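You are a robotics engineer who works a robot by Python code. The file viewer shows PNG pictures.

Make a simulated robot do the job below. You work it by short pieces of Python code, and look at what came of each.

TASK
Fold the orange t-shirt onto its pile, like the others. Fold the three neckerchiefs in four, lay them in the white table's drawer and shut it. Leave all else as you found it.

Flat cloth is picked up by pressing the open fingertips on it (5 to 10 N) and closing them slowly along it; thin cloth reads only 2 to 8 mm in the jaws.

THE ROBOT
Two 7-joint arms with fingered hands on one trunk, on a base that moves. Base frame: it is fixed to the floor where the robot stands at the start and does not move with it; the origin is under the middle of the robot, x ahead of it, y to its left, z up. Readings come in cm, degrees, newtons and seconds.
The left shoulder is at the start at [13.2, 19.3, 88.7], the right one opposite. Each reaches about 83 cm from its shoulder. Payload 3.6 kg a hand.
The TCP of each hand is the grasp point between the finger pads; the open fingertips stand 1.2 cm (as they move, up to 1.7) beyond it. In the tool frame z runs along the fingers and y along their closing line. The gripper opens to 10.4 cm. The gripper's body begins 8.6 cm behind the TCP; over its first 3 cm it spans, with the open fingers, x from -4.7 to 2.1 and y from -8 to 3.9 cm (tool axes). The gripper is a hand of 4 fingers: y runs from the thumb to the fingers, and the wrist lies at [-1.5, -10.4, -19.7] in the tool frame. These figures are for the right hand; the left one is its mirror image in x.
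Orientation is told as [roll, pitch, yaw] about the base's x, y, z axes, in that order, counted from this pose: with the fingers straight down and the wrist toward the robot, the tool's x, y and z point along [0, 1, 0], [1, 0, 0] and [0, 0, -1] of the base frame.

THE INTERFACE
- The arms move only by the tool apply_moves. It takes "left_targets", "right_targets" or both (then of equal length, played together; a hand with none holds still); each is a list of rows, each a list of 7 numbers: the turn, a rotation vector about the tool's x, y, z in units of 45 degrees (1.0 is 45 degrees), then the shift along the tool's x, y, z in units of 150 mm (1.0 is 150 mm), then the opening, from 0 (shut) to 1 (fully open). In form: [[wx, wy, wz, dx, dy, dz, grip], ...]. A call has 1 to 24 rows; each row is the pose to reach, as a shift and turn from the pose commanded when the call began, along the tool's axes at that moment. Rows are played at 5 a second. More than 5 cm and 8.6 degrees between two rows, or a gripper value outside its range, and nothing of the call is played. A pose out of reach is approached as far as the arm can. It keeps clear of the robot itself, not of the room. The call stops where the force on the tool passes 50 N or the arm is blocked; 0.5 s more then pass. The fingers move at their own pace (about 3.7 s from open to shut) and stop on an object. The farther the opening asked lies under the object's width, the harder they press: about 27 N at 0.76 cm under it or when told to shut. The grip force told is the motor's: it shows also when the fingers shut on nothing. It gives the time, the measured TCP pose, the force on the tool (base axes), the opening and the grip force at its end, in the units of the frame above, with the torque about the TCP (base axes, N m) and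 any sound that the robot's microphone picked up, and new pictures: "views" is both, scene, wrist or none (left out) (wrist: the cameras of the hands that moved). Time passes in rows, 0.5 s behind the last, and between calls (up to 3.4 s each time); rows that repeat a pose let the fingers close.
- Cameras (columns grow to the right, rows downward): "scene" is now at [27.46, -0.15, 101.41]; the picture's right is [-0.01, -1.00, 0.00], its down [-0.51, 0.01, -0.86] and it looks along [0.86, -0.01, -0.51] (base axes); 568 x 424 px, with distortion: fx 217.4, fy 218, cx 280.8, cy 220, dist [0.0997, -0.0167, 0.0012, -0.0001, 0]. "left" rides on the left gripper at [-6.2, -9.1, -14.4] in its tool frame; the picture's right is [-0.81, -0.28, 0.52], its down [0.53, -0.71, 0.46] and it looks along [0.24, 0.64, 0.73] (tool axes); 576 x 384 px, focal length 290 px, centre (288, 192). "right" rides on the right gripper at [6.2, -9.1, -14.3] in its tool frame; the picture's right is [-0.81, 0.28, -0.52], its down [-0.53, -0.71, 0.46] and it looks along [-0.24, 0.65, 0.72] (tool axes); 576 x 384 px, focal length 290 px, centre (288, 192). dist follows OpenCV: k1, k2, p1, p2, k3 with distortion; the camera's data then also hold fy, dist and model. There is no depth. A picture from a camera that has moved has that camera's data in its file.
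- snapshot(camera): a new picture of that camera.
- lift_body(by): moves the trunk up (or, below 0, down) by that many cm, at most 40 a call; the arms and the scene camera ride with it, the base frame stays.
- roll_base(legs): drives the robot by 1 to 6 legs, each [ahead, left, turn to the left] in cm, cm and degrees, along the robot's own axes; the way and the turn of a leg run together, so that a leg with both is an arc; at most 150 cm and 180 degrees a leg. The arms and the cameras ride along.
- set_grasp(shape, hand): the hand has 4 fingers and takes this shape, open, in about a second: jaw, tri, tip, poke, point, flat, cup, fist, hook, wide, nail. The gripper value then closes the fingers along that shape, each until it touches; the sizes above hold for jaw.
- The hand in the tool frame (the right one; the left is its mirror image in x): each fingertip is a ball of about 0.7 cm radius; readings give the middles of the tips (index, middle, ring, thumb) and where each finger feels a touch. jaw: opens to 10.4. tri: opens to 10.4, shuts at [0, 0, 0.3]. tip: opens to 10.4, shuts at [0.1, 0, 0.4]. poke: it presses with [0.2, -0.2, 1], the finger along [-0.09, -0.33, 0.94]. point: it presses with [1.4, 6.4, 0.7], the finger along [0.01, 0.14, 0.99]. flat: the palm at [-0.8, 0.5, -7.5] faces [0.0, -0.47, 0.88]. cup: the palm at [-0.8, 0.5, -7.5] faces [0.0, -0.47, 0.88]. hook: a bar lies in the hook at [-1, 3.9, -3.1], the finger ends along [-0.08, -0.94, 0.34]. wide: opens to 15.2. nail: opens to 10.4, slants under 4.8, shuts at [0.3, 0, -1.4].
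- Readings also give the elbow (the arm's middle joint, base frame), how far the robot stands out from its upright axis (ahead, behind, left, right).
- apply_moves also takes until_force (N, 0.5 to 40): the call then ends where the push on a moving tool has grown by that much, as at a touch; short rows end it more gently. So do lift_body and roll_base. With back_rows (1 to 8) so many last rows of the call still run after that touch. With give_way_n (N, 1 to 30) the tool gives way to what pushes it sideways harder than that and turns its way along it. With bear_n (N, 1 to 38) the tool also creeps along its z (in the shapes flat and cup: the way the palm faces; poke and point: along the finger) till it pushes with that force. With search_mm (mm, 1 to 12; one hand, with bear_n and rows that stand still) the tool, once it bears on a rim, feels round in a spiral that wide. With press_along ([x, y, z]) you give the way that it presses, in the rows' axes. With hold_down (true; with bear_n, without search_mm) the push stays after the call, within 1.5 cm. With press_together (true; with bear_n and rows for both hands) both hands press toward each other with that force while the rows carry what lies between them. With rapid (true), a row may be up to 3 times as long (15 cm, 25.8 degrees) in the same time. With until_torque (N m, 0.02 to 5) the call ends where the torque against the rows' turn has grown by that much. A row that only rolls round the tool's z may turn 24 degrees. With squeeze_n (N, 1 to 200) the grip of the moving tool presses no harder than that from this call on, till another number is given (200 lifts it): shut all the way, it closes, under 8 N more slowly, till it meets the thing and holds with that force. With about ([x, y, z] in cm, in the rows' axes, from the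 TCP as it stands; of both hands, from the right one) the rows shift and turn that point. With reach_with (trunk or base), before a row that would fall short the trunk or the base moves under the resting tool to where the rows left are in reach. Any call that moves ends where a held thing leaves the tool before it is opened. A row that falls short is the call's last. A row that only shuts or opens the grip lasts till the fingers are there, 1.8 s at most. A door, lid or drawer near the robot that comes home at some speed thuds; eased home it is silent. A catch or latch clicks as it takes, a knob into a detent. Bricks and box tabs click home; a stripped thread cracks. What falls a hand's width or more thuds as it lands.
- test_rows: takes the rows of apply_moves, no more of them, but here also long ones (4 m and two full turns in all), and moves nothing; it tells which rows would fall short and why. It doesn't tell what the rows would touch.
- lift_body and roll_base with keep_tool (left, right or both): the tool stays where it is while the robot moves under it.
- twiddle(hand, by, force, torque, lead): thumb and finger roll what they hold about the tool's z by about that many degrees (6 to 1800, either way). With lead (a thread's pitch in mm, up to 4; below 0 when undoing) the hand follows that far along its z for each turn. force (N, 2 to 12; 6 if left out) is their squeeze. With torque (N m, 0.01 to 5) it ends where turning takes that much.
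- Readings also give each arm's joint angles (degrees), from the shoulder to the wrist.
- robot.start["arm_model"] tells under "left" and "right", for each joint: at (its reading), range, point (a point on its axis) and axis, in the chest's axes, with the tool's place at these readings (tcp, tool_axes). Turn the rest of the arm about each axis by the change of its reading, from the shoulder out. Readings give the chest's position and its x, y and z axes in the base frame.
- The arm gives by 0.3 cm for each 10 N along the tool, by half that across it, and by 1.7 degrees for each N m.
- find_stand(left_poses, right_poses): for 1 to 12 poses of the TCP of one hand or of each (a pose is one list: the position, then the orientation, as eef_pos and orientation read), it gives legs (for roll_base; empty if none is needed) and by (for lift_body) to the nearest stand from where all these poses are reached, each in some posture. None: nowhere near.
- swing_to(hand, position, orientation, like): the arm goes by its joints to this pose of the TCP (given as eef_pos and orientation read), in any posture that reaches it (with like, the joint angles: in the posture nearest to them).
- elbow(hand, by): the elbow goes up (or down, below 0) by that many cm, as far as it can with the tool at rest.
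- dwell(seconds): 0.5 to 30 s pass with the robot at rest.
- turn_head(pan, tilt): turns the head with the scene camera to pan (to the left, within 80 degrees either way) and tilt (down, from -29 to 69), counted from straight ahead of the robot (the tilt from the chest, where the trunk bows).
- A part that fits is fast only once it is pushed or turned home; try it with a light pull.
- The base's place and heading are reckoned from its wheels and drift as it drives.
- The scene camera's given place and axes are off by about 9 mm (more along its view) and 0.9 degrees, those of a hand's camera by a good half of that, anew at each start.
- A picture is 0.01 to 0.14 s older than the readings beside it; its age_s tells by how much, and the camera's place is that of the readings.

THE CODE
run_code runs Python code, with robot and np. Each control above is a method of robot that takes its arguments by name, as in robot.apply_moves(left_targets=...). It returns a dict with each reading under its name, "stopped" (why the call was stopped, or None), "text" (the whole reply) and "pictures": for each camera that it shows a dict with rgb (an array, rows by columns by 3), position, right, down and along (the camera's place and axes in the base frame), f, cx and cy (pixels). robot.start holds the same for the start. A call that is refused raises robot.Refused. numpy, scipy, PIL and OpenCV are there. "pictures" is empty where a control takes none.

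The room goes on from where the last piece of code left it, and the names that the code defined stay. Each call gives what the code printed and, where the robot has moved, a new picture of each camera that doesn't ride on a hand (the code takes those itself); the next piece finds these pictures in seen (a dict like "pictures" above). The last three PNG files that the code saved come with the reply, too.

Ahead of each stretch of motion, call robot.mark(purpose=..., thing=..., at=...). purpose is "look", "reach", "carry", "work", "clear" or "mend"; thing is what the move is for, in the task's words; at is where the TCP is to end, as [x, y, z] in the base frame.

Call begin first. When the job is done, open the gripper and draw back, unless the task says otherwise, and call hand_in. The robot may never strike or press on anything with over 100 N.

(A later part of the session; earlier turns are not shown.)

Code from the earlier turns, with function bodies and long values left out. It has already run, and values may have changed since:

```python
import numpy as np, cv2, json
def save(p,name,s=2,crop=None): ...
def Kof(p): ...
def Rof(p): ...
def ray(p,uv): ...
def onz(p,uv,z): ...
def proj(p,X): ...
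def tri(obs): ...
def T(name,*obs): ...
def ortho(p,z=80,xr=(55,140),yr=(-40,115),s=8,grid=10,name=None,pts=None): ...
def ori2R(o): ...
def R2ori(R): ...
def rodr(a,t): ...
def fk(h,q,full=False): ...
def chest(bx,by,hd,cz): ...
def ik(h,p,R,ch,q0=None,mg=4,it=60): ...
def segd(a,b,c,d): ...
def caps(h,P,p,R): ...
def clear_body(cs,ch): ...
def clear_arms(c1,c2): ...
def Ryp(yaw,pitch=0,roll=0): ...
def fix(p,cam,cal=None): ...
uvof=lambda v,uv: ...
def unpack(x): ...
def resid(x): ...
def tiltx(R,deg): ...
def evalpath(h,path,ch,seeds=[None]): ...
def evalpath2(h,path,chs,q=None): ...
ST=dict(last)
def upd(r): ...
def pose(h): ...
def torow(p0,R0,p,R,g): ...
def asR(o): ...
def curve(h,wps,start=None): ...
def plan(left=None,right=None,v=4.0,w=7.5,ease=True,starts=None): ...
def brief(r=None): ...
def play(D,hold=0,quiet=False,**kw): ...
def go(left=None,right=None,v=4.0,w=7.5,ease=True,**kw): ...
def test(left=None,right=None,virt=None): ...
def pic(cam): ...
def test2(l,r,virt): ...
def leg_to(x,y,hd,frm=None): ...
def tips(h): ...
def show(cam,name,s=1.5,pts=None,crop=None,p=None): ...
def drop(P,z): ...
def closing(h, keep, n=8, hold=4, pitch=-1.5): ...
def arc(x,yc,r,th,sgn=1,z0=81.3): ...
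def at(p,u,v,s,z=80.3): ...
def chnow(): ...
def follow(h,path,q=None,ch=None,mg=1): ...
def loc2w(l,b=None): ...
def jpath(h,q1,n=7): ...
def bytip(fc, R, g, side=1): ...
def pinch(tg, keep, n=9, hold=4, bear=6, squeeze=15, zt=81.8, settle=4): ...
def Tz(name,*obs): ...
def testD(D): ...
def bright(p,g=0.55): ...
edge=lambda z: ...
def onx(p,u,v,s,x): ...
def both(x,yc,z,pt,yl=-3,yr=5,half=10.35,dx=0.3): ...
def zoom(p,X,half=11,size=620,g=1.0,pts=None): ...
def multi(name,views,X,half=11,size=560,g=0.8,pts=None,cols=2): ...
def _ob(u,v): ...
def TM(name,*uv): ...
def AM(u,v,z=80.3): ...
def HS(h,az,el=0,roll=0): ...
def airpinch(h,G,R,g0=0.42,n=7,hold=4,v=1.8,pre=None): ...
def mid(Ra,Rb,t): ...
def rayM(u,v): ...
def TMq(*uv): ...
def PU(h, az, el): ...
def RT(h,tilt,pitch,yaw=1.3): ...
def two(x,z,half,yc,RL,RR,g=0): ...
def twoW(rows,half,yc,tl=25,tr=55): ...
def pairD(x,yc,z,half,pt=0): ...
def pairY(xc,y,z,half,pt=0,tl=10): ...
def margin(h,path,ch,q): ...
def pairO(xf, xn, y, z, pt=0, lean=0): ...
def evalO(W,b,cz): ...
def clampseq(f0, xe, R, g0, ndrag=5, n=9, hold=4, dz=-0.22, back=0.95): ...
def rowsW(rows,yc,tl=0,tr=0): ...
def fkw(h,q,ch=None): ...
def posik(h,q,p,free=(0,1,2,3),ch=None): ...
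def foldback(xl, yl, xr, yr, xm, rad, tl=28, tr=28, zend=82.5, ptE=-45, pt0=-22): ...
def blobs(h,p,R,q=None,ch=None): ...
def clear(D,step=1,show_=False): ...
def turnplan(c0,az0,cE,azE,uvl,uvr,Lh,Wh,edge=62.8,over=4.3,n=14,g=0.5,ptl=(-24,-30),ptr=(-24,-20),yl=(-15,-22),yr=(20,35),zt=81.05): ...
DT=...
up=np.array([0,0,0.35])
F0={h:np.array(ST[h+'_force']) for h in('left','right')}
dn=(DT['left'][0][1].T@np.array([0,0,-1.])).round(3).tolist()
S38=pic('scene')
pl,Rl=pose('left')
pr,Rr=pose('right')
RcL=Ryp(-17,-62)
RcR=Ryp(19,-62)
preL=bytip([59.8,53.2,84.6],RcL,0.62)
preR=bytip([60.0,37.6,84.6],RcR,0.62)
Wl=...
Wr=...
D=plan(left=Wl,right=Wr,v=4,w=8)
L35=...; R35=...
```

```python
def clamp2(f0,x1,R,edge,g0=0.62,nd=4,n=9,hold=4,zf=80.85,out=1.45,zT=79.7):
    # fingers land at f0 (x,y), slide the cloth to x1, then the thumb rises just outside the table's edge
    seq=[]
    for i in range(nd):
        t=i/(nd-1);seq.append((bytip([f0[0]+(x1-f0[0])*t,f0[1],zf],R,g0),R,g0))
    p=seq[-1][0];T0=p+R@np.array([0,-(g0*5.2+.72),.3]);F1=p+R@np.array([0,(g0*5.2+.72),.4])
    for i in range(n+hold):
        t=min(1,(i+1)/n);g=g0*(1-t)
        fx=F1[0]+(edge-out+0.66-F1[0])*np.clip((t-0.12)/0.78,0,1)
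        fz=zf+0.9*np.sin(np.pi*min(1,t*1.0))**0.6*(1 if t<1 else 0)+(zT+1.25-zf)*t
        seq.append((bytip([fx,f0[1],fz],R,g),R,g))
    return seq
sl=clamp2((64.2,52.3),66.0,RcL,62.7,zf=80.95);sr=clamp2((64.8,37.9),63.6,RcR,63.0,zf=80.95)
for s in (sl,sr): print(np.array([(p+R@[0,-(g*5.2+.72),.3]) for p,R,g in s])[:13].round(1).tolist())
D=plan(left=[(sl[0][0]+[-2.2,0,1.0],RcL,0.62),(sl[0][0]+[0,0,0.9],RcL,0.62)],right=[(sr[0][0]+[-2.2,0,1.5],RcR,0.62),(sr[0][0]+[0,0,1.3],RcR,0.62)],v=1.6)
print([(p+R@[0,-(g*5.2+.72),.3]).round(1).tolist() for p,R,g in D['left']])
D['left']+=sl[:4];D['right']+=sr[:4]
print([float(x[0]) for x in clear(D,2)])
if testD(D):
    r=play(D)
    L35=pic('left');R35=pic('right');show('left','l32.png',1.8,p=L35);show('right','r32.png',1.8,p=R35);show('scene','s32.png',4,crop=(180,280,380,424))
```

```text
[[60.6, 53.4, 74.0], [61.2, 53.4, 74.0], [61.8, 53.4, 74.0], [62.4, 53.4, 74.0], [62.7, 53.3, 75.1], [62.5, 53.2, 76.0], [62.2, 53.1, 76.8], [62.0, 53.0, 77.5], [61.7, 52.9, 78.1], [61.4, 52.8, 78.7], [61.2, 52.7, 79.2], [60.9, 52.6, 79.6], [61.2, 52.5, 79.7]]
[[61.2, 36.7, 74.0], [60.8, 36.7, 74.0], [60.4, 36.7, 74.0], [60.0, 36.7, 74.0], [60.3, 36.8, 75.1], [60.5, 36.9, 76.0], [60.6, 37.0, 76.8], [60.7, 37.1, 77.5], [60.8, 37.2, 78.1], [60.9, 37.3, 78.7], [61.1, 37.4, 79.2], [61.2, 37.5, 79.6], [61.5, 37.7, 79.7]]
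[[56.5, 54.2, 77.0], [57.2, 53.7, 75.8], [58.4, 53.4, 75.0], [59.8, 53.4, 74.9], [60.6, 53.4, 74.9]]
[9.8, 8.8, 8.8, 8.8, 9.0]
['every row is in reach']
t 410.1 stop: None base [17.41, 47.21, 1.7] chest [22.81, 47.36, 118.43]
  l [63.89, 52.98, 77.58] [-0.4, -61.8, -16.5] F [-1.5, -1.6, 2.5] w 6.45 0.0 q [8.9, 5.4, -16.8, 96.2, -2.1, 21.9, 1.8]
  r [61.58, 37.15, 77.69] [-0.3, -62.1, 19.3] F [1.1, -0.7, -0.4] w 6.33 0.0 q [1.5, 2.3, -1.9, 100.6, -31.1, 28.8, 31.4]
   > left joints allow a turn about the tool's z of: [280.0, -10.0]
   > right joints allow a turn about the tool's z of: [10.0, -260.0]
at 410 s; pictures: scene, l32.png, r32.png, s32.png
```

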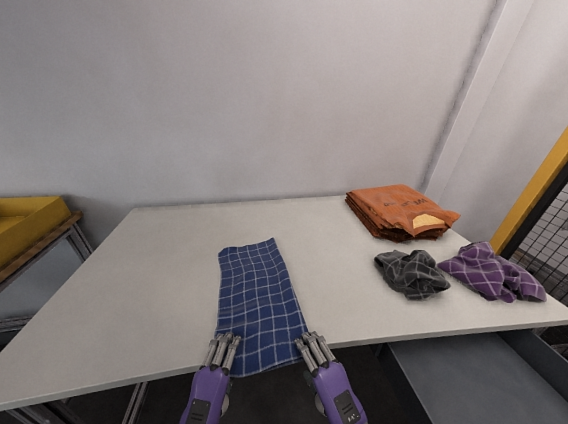

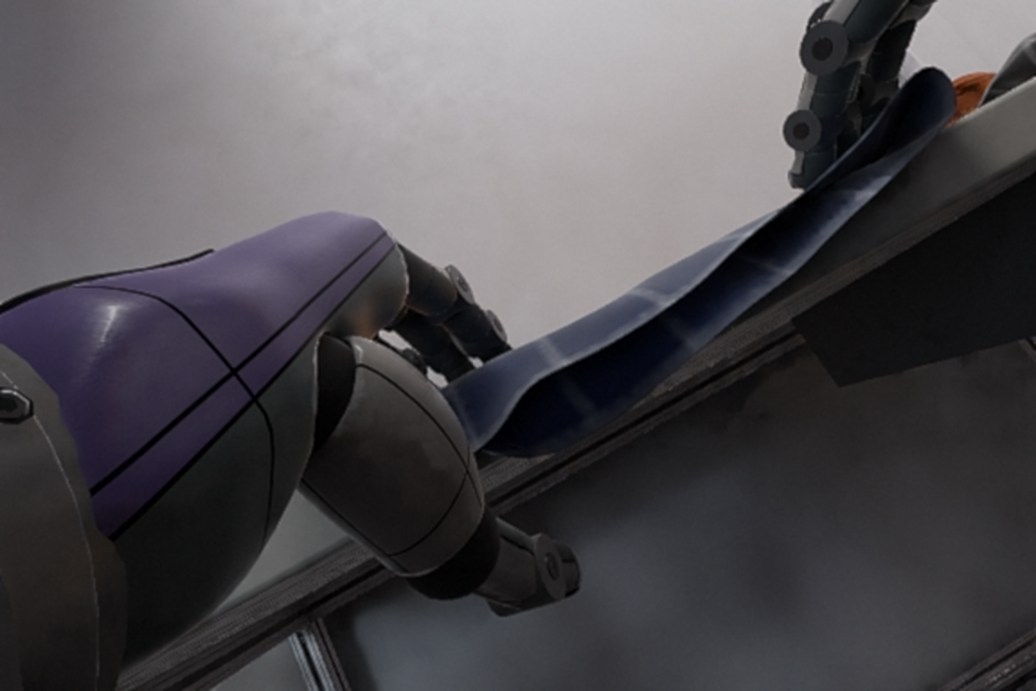

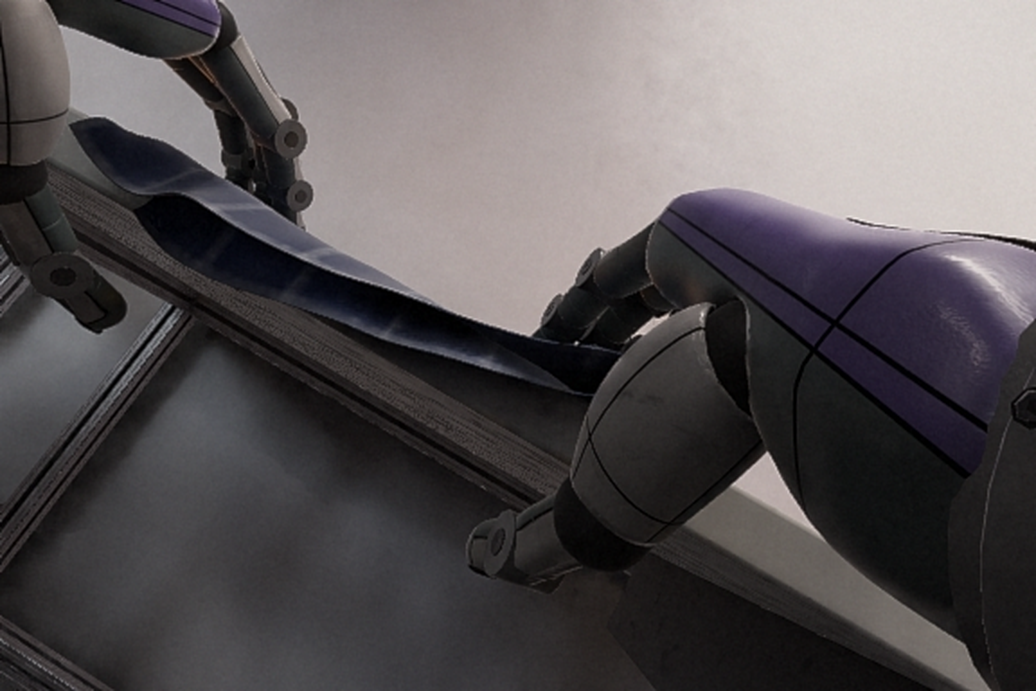

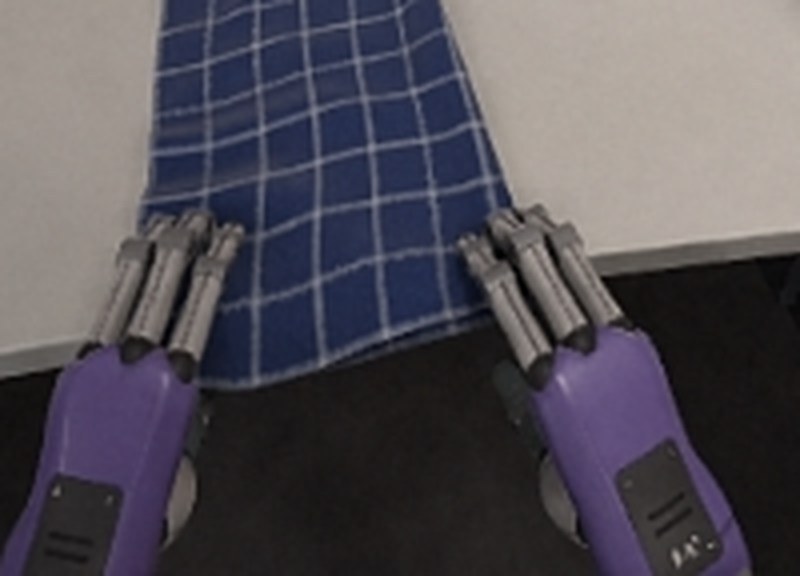

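```python
T('bottom corner',(L35,482,452,1.8),(R35,135,212,1.8))
T('bot l1',(L35,600,432,1.8),(R35,205,274,1.8))
T('bot l2',(L35,693,355,1.8),(R35,290,305,1.8))
T('bot l3',(L35,790,275,1.8),(R35,385,340,1.8))
T('top l2',(L35,562,367,1.8),(R35,232,222,1.8))
T('top l3',(L35,665,308,1.8),(R35,300,258,1.8))
print(tips('left').round(1),tips('right').round(1))
```

```text
bottom corner [61.4  53.73 77.68] [0.2 0.2]
bot l1 [61.76 50.33 76.77] [0.06 0.06]
bot l2 [61.35 46.8  77.35] [0.01 0.01]
bot l3 [61.02 43.12 77.95] [0.04 0.04]
top l2 [61.26 50.4  78.92] [0.01 0.01]
top l3 [60.45 47.03 78.85] [0.01 0.01]
[[65.8 51.9 80.9]
 [66.4 53.4 80.9]
 [66.5 55.2 81. ]
 [62.4 53.4 73.9]] [[63.4 38.4 81. ]
 [64.1 36.8 80.9]
 [64.2 35.  81.2]
 [60.  36.6 74. ]]
at 410 s; pictures: none, as the robot has not moved
```

```python
def thumbpath(h,R0,R1,y,edge,g0=0.62,nr=5,n=9,hold=4,zf=80.95,zT=79.6):
    p,R=pose(h);F=p+R@np.array([0,(g0*5.2+.72),.4]);seq=[]
    T1=np.array([edge-0.35,y,0]);yv=R1[:,1];F1=T1+yv*(g0*10.4+1.44);F1[2]=zf;T1=F1-yv*(g0*10.4+1.44)
    for i in range(nr):
        t=(i+1)/nr;Rm=mid(R0,R1,t);seq.append((bytip(F+(F1-F)*t,Rm,g0),Rm,g0))
    for i in range(n+hold):
        t=min(1,(i+1)/n);g=g0*(1-t)
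        z=T1[2]+(zT-T1[2])*t+0.35*np.sin(np.pi*t)
        x=np.interp(z,[74,75.6,76.5,77.5,78.6,79.6],edge-np.array([0.35,0.45,0.75,0.9,1.1,1.35]))
        seq.append((bytip([x,y,z],R1,g,-1),R1,g))
    return seq
RdL=Ryp(-15,-80);RdR=Ryp(17,-80)
D={'left':thumbpath('left',RcL,RdL,52.3,62.7),'right':thumbpath('right',RcR,RdR,37.6,63.0)}
print(np.array([(p+R@[0,(g*5.2+.72),.4]) for p,R,g in D['left']])[:14].round(1).tolist())
print([float(x[0]) for x in clear(D,3)])
if testD(D):
    r=play(D,squeeze_n=15);print(r['left_fingertips'],r['right_fingertips'])
    L36=pic('left');R36=pic('right');show('left','l32.png',1.8,p=L36);show('right','r32.png',1.8,p=R36);show('scene','s32.png',4,crop=(180,280,380,424))
```

```text
[[65.5, 52.3, 80.9], [65.1, 52.2, 80.9], [64.6, 52.1, 80.9], [64.1, 52.0, 80.9], [63.7, 51.9, 81.0], [63.6, 52.0, 81.1], [63.5, 52.0, 81.2], [63.3, 52.0, 81.3], [62.9, 52.0, 81.3], [62.7, 52.1, 81.3], [62.4, 52.1, 81.3], [62.2, 52.1, 81.2], [62.0, 52.2, 81.1], [61.7, 52.2, 81.0]]
[8.4, 6.4, 5.7, 5.8, 5.9, 5.9]
['every row is in reach']
t 414.3 stop: None base [17.4, 47.21, 1.7] chest [22.74, 47.36, 118.4]
  l [61.03, 52.37, 80.43] [1.5, -80.1, -16.6] F [-3.0, -2.3, 5.6] w 0.0 14.9 q [8.5, 2.0, -16.6, 86.7, -2.6, 49.3, -1.6]
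  r [61.37, 37.57, 80.49] [-0.3, -80.1, 17.3] F [0.0, -1.4, 3.1] w 0.0 15.1 q [6.6, 7.1, -10.3, 89.0, -2.1, 50.1, 5.3]
   > left_mean force: [-1.92, -2.0, 4.11]
   > right_mean force: [0.65, -1.01, 0.63]
   > left joints allow a turn about the tool's z of: [250.0, -10.0]
   > right joints allow a turn about the tool's z of: [20.0, -100.0]
[[-0.9, -0.16, 0.31], [1.0, 0.16, 0.4], [2.88, 0.03, 0.08], [0.09, -1.18, 0.19]] [[0.48, 0.1, 0.42], [-1.03, 0.17, 0.37], [-2.82, 0.07, 0.08], [-0.06, -1.46, 0.17]]
at 415 s; pictures: scene, l32.png, r32.png, s32.png
```

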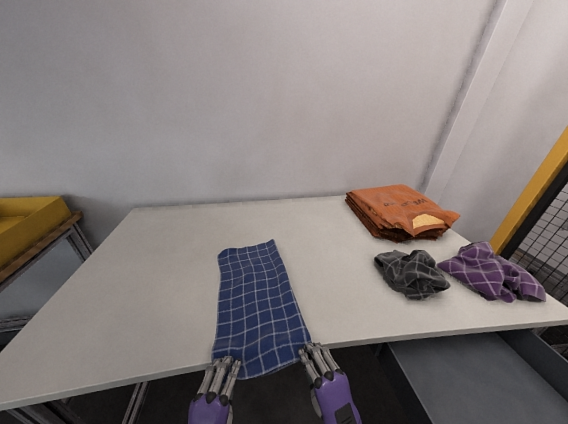

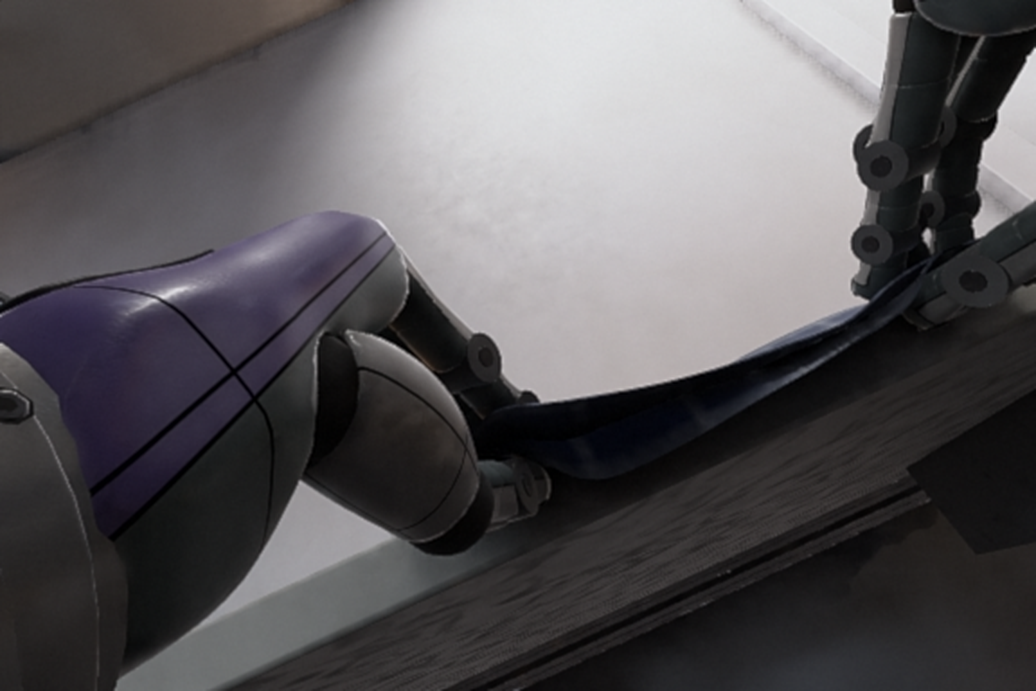

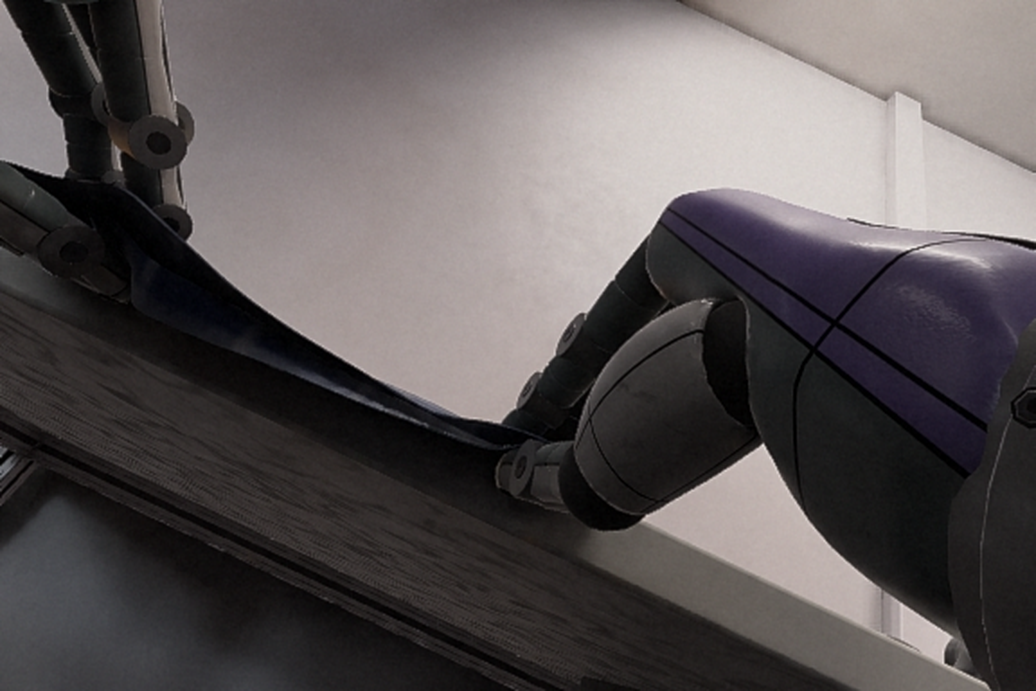

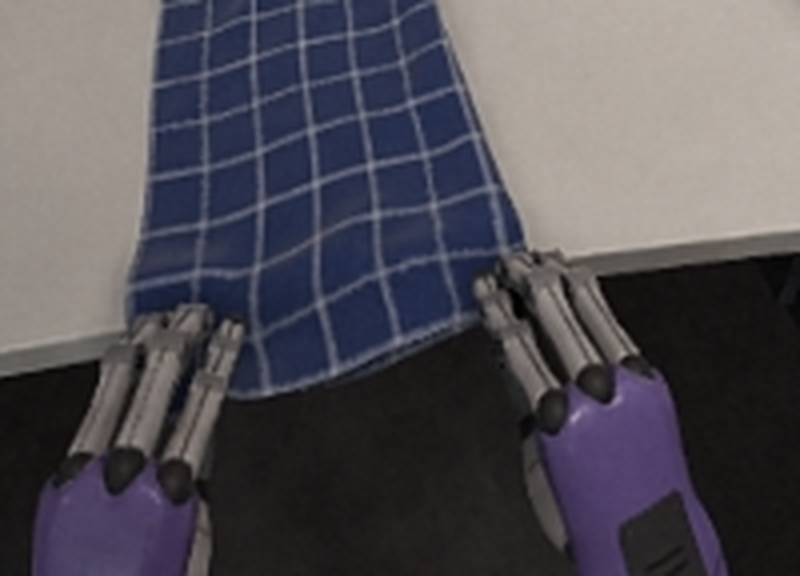

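```python
robot.mark(purpose='work',thing='blue neckerchief (second fold)',at=[68,53,82.6])
pl,Rl=pose('left');pr,Rr=pose('right')
r=go([(pl+[-0.6,0,0.4],Rl,0),(pl+[-0.6,0,2.5],Rl,0),(pl+[0.5,0,7],Ryp(-17,-65),0)],[(pr+[-0.6,0,0.4],Rr,0),(pr+[-0.6,0,2.5],Rr,0),(pr+[0.5,0,7],Ryp(19,-65),0)],v=1.6)
print(r['left_fingertips'],r['right_fingertips'])
L36=pic('left');R36=pic('right');bright
multi('m.png',[L36,R36],[62,45,85],half=14,size=750,cols=2,g=0.5);show('scene','s32.png',4,crop=(180,240,380,424))
```

```text
t 416.7 stop: None base [17.41, 47.21, 1.7] chest [22.8, 47.36, 118.44]
  l [61.65, 52.36, 87.34] [-0.6, -64.7, -16.4] F [-1.2, -2.4, 2.2] w 0.0 14.6 q [2.1, 6.0, -17.6, 118.0, -2.5, 9.7, 0.5]
  r [61.97, 37.63, 87.31] [0.4, -64.7, 18.4] F [1.4, 0.5, -0.5] w 0.0 15.2 q [0.2, 15.4, -11.4, 119.8, 8.6, 11.9, -0.4]
   > left joints allow a turn about the tool's z of: [270.0, 0.0]
   > right joints allow a turn about the tool's z of: [20.0, -80.0]
[[-0.71, 0.0, 0.28], [1.21, 0.05, 0.4], [2.76, 0.0, 0.09], [0.17, -1.09, 0.17]] [[0.23, 0.04, 0.31], [-1.27, 0.09, 0.38], [-2.79, -0.01, 0.1], [-0.1, -1.29, 0.31]]
at 417 s; pictures: scene, m.png, s32.png
```

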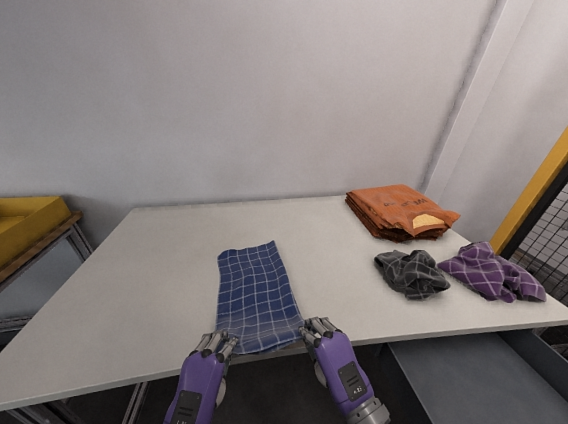

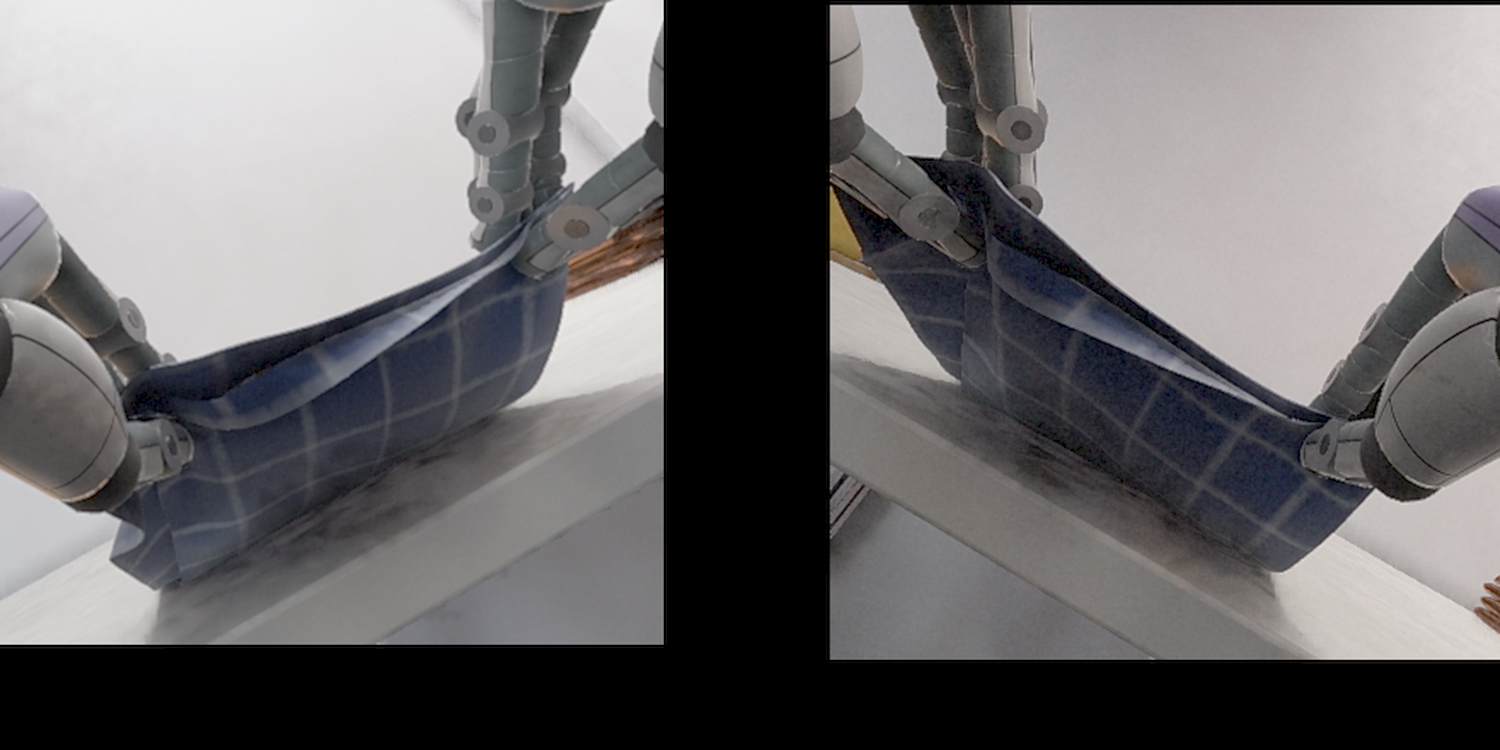

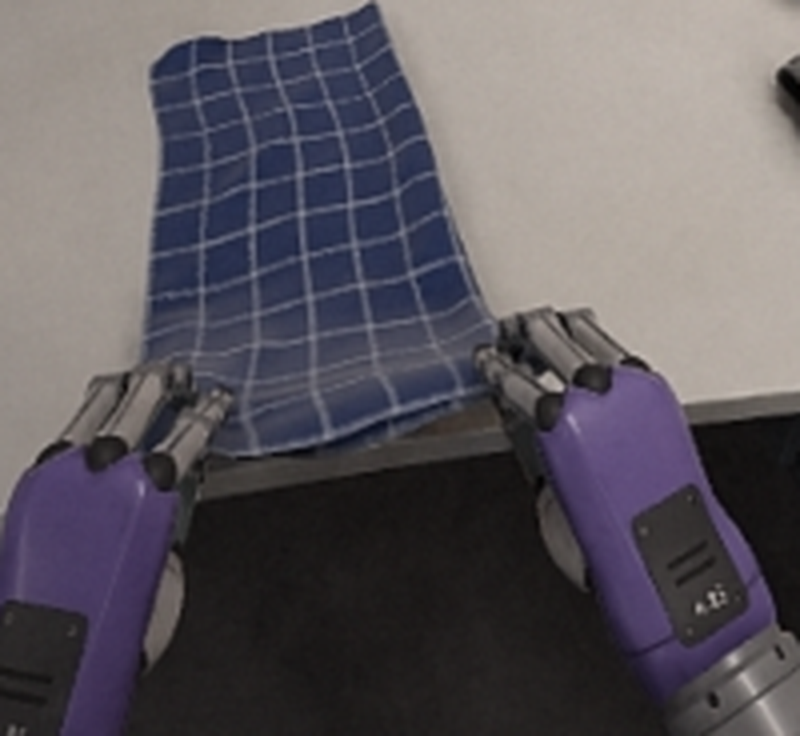

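```python
def narrowW(rows,yc,half):
    Wl=[];Wr=[]
    for x,z,pt,tl,yw in rows:
        a,b=two(x,z,half,yc,RT('left',tl,pt,1.3-yw),RT('right',tl,pt,1.3+yw));Wl.append(a);Wr.append(b)
    return Wl,Wr
Wl,Wr=narrowW([(66,97,-48,10,16),(66,110,-30,22,12),(62.5,117.5,-16,30,10),(61,114.5,-12,32,10),(66,108.5,-14,28,10),(75,104,-16,25,10),(84,100.5,-18,22,10)],45.2,7.45)
follow('left',Wl);follow('right',Wr)
D=plan(left=Wl,right=Wr,v=3.4,w=8);print(len(D['left']),[float(x[0]) for x in clear(D,2)]);ok=testD(D)
```

```text
l [65.83 52.56 97.  ] [ 23.  12. -17. 137.   9. -42.  10.] e0.0 elb [24. 72. 87.]
l [ 65.83  52.56 110.  ] [ 59.   7. -10. 140.  28. -97.  26.] e0.0 elb [43. 70. 93.]
l [ 62.33  52.48 117.5 ] [  83.   14.  -11.  135.   51. -114.   55.] e0.0 elb [ 51.  75. 103.]
l [ 60.83  52.45 114.5 ] [  78.   15.  -10.  138.   53. -114.   57.] e0.0 elb [ 49.  75. 100.]
l [ 65.83  52.56 108.5 ] [  68.   17.  -15.  132.   43. -101.   45.] e0.0 elb [45. 76. 96.]
l [ 74.83  52.76 104.  ] [ 68.  16. -19. 114.  37. -85.  33.] e0.0 elb [45. 75. 96.]
l [ 83.83  52.97 100.5 ] [ 73.  13. -22.  92.  34. -70.  22.] e0.0 elb [48. 73. 98.]
r [66.17 37.66 97.  ] [ 19.  25.  -7. 138.  22. -37.  12.] e0.0 elb [24. 15. 89.]
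r [ 66.17  37.66 110.  ] [ 57.  29.  -4. 140.  46. -85.  34.] e0.0 elb [42. 14. 95.]
r [ 62.67  37.58 117.5 ] [  80.   28.   -3.  134.   64. -108.   52.] e0.0 elb [ 49.  14. 103.]
r [ 61.17  37.55 114.5 ] [  74.   28.   -1.  137.   66. -108.   54.] e0.0 elb [ 47.  14. 101.]
r [ 66.17  37.66 108.5 ] [ 64.  27.  -5. 132.  54. -97.  41.] e0.0 elb [44. 15. 97.]
r [ 75.17  37.86 104.  ] [ 65.  24. -11. 114.  46. -84.  27.] e0.0 elb [45. 17. 96.]
r [ 84.17  38.07 100.5 ] [ 71.  19. -15.  92.  42. -71.  16.] e0.0 elb [48. 19. 98.]
20 [8.3, 10.7, 10.6, 10.7, 10.8, 10.9, 10.8, 10.8, 10.8, 10.8]
['every row is in reach']
at 417 s; pictures: scene
```

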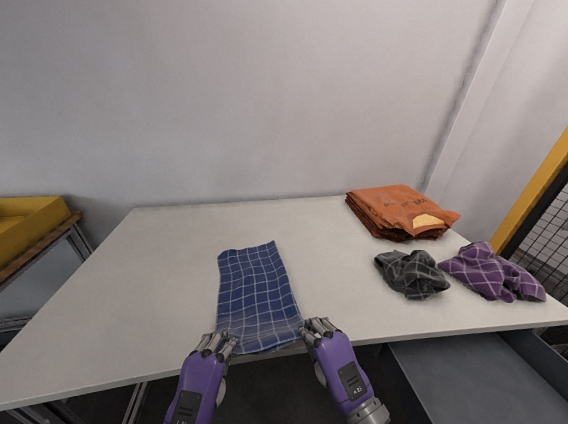

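```python
Wl,Wr=narrowW([(66,97,-48,10,16),(66,111,-32,24,12),(62.5,120,-22,36,10),(60.3,118.5,-16,38,10),(60.3,115,-14,36,10)],45.2,7.45)
D=plan(left=Wl,right=Wr,v=3.4,w=8);print(len(D['left']),[float(x[0]) for x in clear(D,2)])
if testD(D):
    play(D)
    show('scene','s32.png',2)
```

```text
14 [8.2, 10.7, 10.7, 10.7, 10.8, 10.9, 10.9]
['every row is in reach']
t 420.7 stop: None base [17.41, 47.21, 1.7] chest [22.82, 47.36, 118.4]
  l [59.99, 52.34, 115.02] [-35.7, -14.3, -8.6] F [0.2, -5.0, 1.3] w 0.0 15.0 q [78.8, 29.6, -16.1, 140.2, 60.9, -97.7, 66.5]
  r [60.36, 37.54, 115.02] [35.9, -14.1, 11.4] F [-0.4, 2.3, -0.6] w 0.0 15.1 q [70.9, 35.6, -0.5, 138.6, 71.5, -97.3, 57.0]
   > left joints allow a turn about the tool's z of: [230.0, -100.0]
   > right joints allow a turn about the tool's z of: [150.0, -220.0]
at 421 s; pictures: scene, s32.png
```

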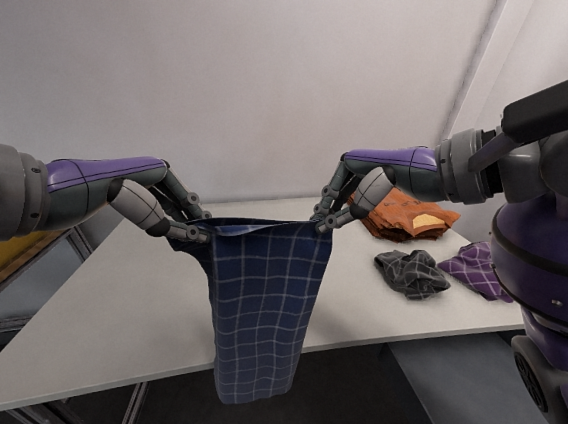

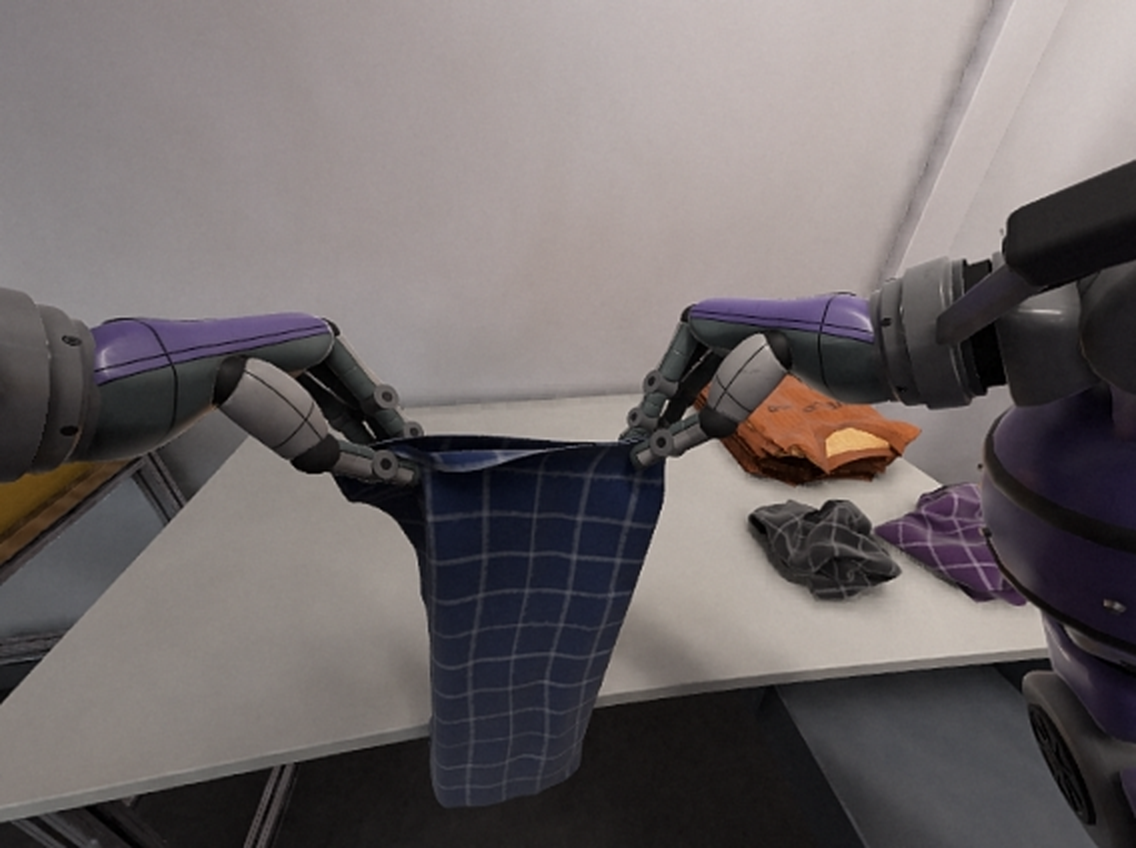

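```python
Wl,Wr=narrowW([(66,108.5,-14,28,10),(75,104,-16,24,10),(83.5,100.5,-18,20,10)],45.2,7.3)
D=plan(left=Wl,right=Wr,v=2.8,w=8)
if testD(D):
    play(D,hold=1)
    S37=pic('scene');show('scene','s28.png',4,p=S37,crop=(140,160,400,420))
    ortho(S37,80.5,(52,95),(25,70),16,5,'o28.png');L37=pic('left');R37=pic('right');multi('m.png',[L37,R37],[78,45,88],half=16,size=750,cols=2,g=0.6)
```

```text
['every row is in reach']
t 427.3 stop: None base [17.41, 47.21, 1.7] chest [22.8, 47.36, 118.4]
  l [83.4, 52.7, 100.36] [-20.0, -17.9, -9.2] F [-0.2, -1.9, 0.9] w 0.0 14.5 q [78.1, 21.4, -34.0, 92.8, 38.3, -65.3, 32.0]
  r [83.77, 38.22, 100.47] [20.0, -17.7, 11.5] F [0.4, 0.3, -0.4] w 0.0 14.8 q [73.5, 25.1, -23.4, 93.8, 43.4, -67.8, 22.4]
   > left joints allow a turn about the tool's z of: [100.0, -130.0]
   > right joints allow a turn about the tool's z of: [140.0, -90.0]
at 428 s; pictures: scene, s28.png, o28.png, m.png
```

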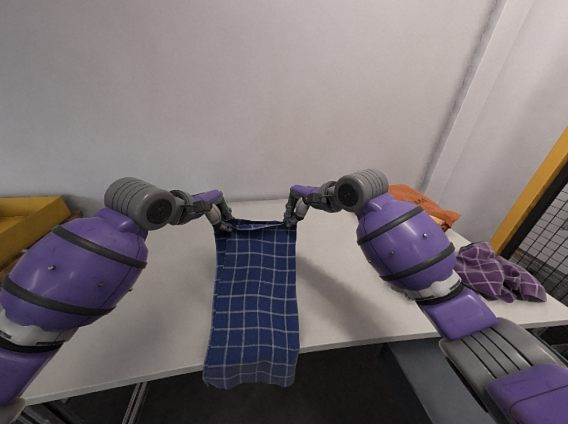

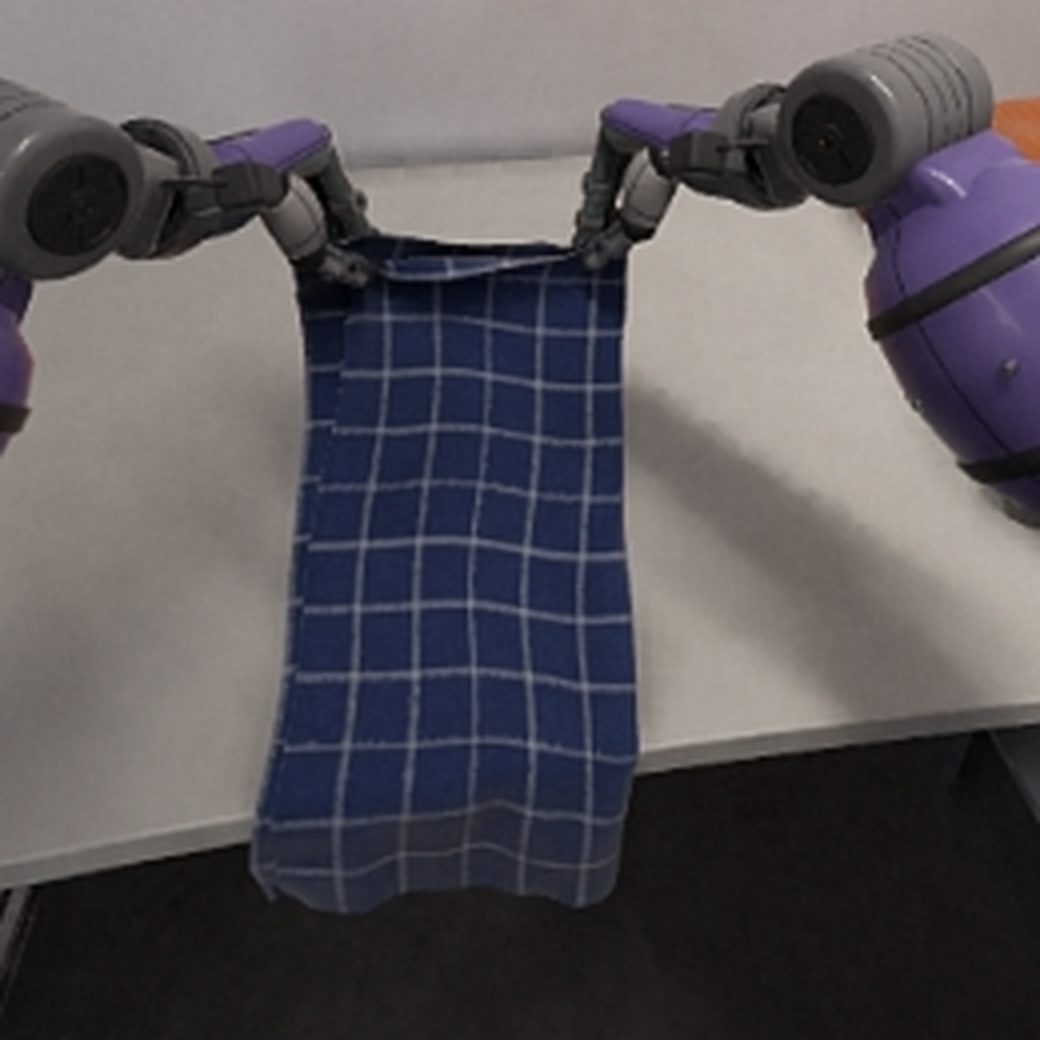

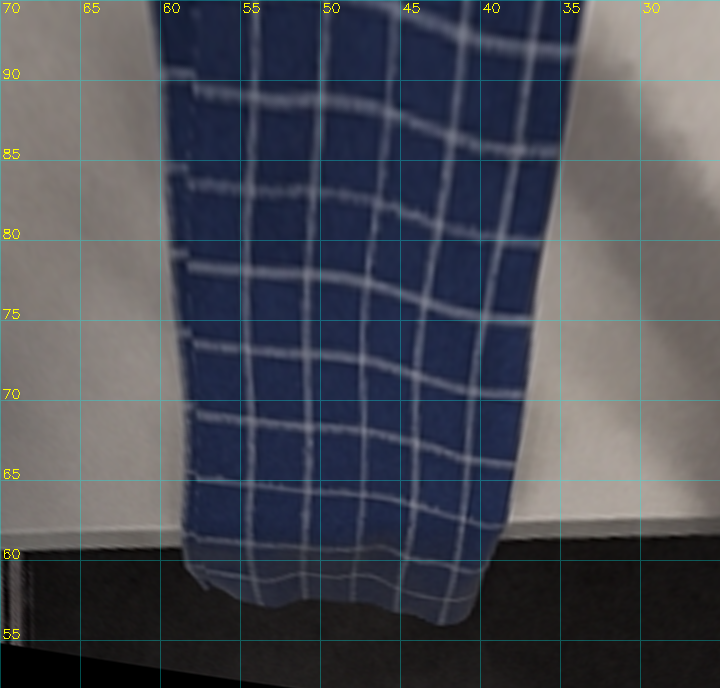

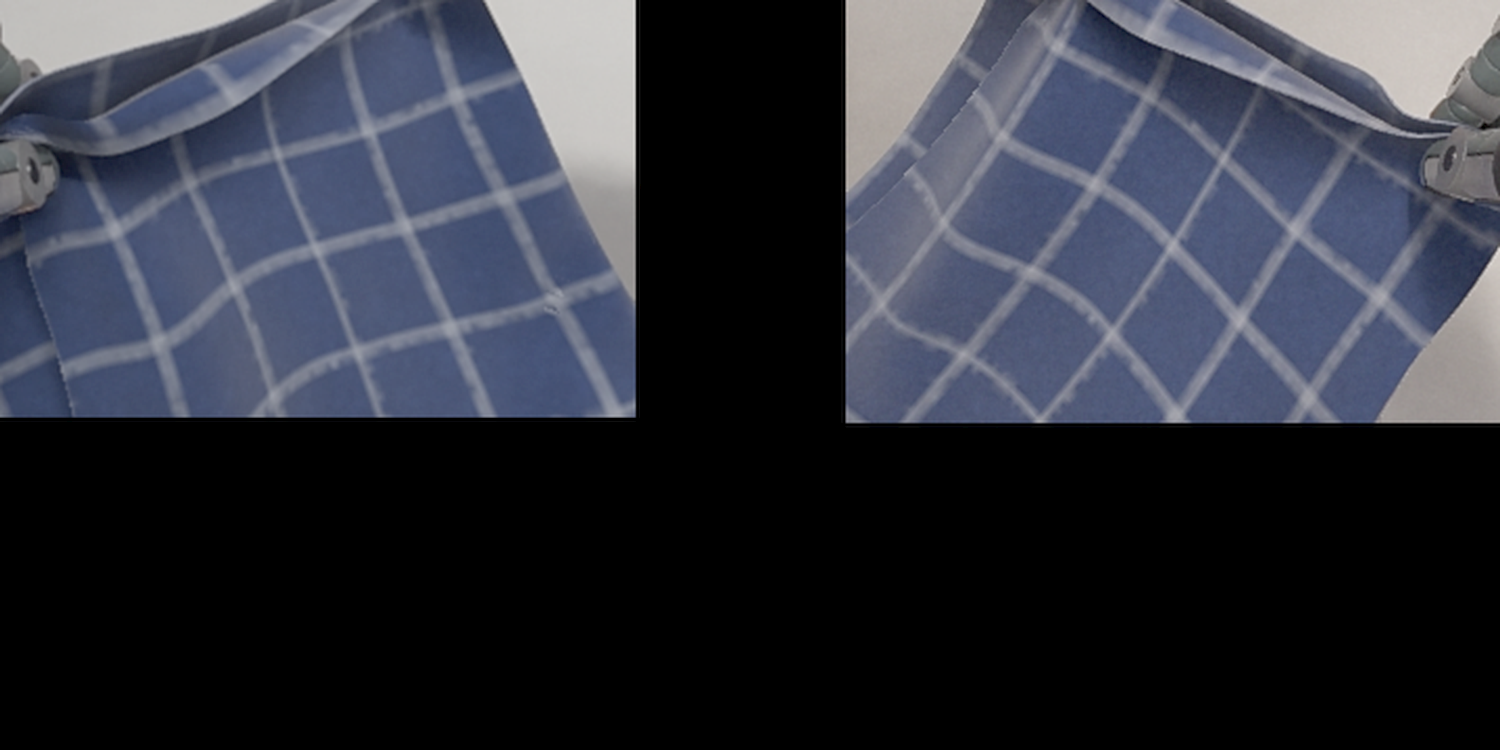

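```python
pl,Rl=pose('left');pr,Rr=pose('right')
r=go([(pl+[5.2,2,-0.5],Rl,0)],[(pr+[6.6,2.05,-0.5],Rr,0)],v=1.8,hold=1)
S37=pic('scene');show('scene','s28.png',4,p=S37,crop=(140,160,400,420))
ortho(S37,80.5,(52,95),(25,70),16,5,'o28.png');
```

```text
t 429.7 stop: None base [17.41, 47.21, 1.7] chest [22.81, 47.36, 118.4]
  l [88.56, 54.68, 99.87] [-20.0, -17.9, -9.2] F [0.1, -3.0, 0.9] w 0.0 15.3 q [83.5, 18.7, -33.6, 76.8, 43.2, -58.9, 22.4]
  r [90.33, 40.3, 100.03] [20.1, -17.7, 11.5] F [0.1, 1.3, -0.6] w 0.0 14.8 q [83.1, 17.3, -26.1, 72.4, 43.6, -60.7, 14.4]
   > left joints allow a turn about the tool's z of: [60.0, -100.0]
   > right joints allow a turn about the tool's z of: [100.0, -50.0]
at 430 s; pictures: scene, s28.png, o28.png
```

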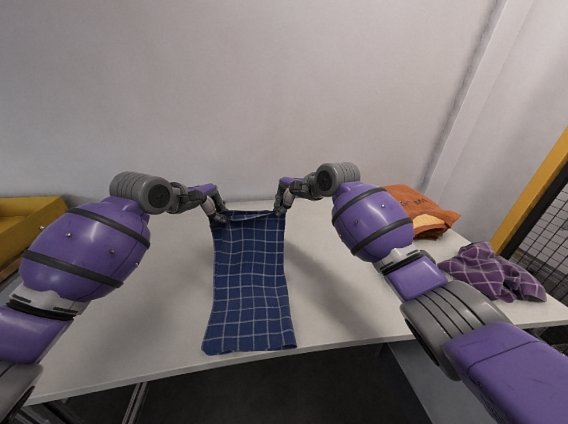

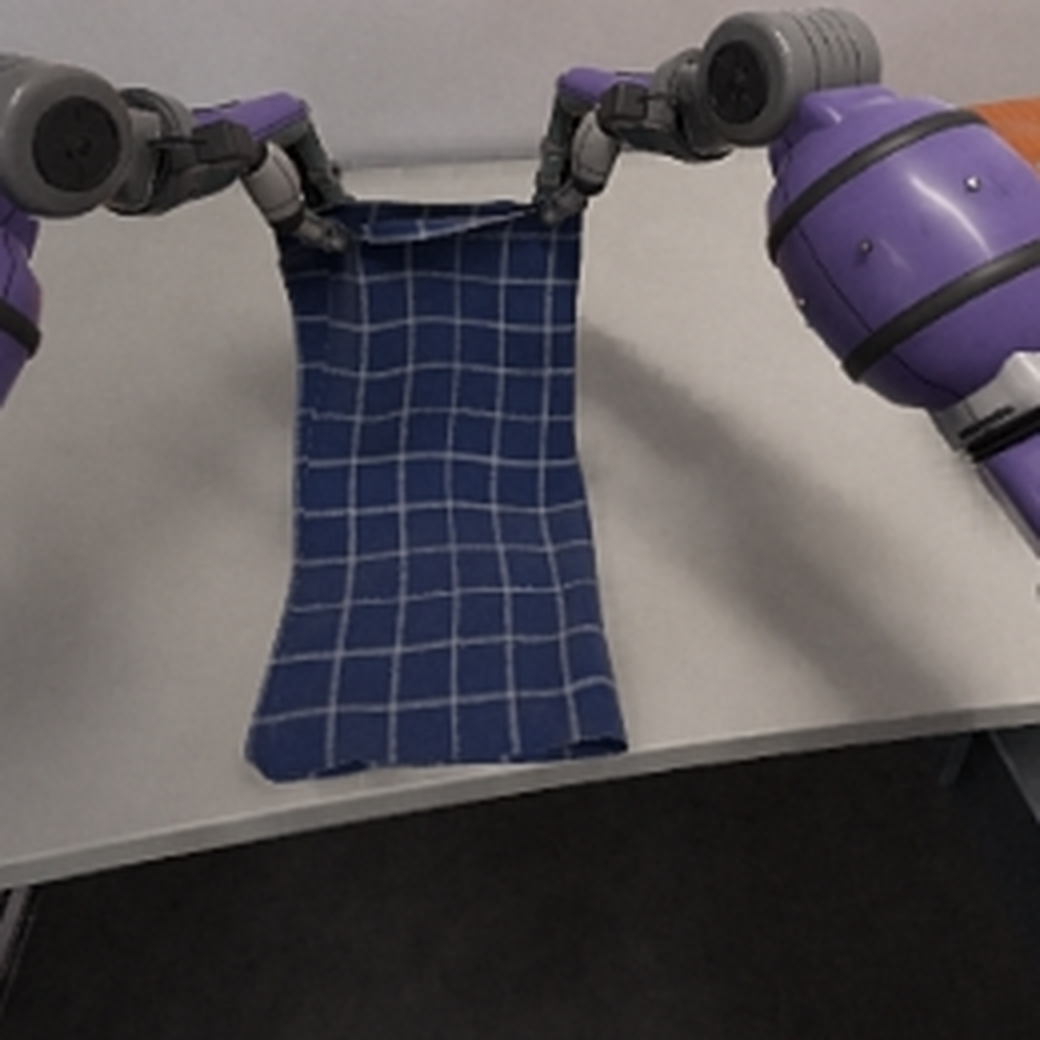

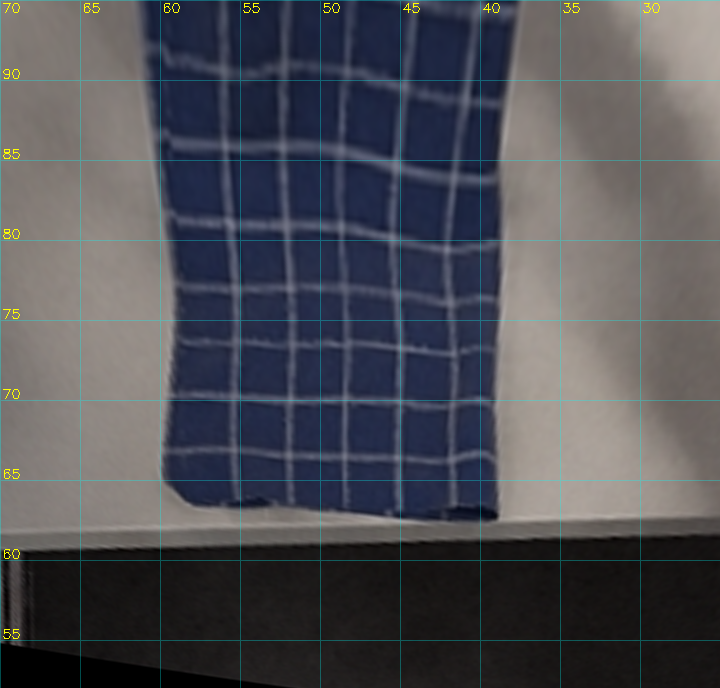

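```python
def foldback2(L,Rr_,xm,radl,radr,ori0,ori1,zend=82.9):
    Wl=[];Wr=[]
    for th,k in((80,.0),(100,.12),(122,.38),(144,.66),(163,.9),(180,1)):
        t=np.radians(th);pt,tl,yw=np.array(ori0)+(np.array(ori1)-np.array(ori0))*k
        for W,(xe,ye),h,rad,s in((Wl,L,'left',radl,-1),(Wr,Rr_,'right',radr,1)):
            a=xm-xe;y0=pose(h)[0][1]
            z=81.0+rad*np.sin(t) if th<180 else zend
            W.append(([xm+a*np.cos(t),y0+(ye-y0)*min(1,k*1.5+.2),max(z,zend)],RT(h,tl,pt,1.3+s*yw),0))
    return Wl,Wr
Wl,Wr=foldback2((66.8,55.8),(65.4,41.4),82.8,15.0,15.8,(-20,20,10),(-50,14,14))
follow('left',Wl);follow('right',Wr)
D=plan(left=Wl,right=Wr,v=2.5,w=8);print(len(D['left']),[float(x[0]) for x in clear(D,2)])
if testD(D):
    r=play(D,hold=1)
    S29=pic('scene');L29=pic('left');R29=pic('right')
    multi('m.png',[L29,R29],[66,48.5,82],half=14,size=750,cols=2,g=0.55)
    ortho(S29,81,(52,95),(25,70),16,5,'o29.png')
```

```text
l [85.58 54.9  95.77] [ 74.  22. -33.  87.  39. -55.  26.] e0.0 elb [47. 78. 99.]
l [80.02 55.11 95.77] [ 65.  28. -32. 104.  33. -56.  32.] e0.0 elb [43. 80. 96.]
l [74.32 55.54 93.72] [ 49.  32. -29. 118.  22. -48.  36.] e0.0 elb [36. 82. 93.]
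l [69.86 55.8  89.82] [ 32.  33. -26. 122.   8. -33.  37.] e0.0 elb [29. 82. 91.]
l [67.5  55.8  85.39] [ 21.  28. -23. 117.  -3. -14.  35.] e0.0 elb [23. 80. 89.]
l [66.8 55.8 82.9] [ 17.  24. -21. 112.  -7.  -5.  34.] e0.0 elb [21. 78. 89.]
r [85.82 40.52 96.56] [ 71.  21. -26.  88.  39. -59.  20.] e0.0 elb [48. 19. 98.]
r [79.78 40.72 96.56] [ 61.  26. -24. 106.  34. -61.  27.] e0.0 elb [43. 16. 95.]
r [73.58 41.15 94.4 ] [ 45.  28. -22. 121.  24. -52.  29.] e0.0 elb [36. 15. 92.]
r [68.72 41.4  90.29] [ 27.  28. -21. 126.  12. -35.  28.] e0.0 elb [28. 15. 89.]
r [66.16 41.4  85.62] [ 16.  25. -20. 120.   3. -15.  25.] e0.0 elb [22. 16. 89.]
r [65.4 41.4 82.9] [ 13.  22. -20. 115.   0.  -5.  24.] e0.0 elb [21. 17. 88.]
15 [10.3, 10.3, 10.2, 10.2, 10.2, 10.3, 10.3, 10.4]
['every row is in reach']
t 433.7 stop: None base [17.41, 47.21, 1.7] chest [22.82, 47.35, 118.34]
  l [66.78, 55.73, 82.87] [-14.0, -50.1, -12.3] F [-0.9, -1.8, 2.2] w 0.0 14.6 q [16.9, 23.3, -21.0, 111.9, -5.1, -5.1, 31.2]
  r [65.49, 41.33, 82.74] [14.1, -50.1, 14.9] F [1.0, -0.3, -0.7] w 0.0 15.2 q [13.0, 21.7, -19.2, 114.2, 2.5, -4.6, 21.3]
   > left joints allow a turn about the tool's z of: [280.0, -30.0]
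   > right joints allow a turn about the tool's z of: [20.0, -280.0]
at 434 s; pictures: scene, m.png, o29.png
```

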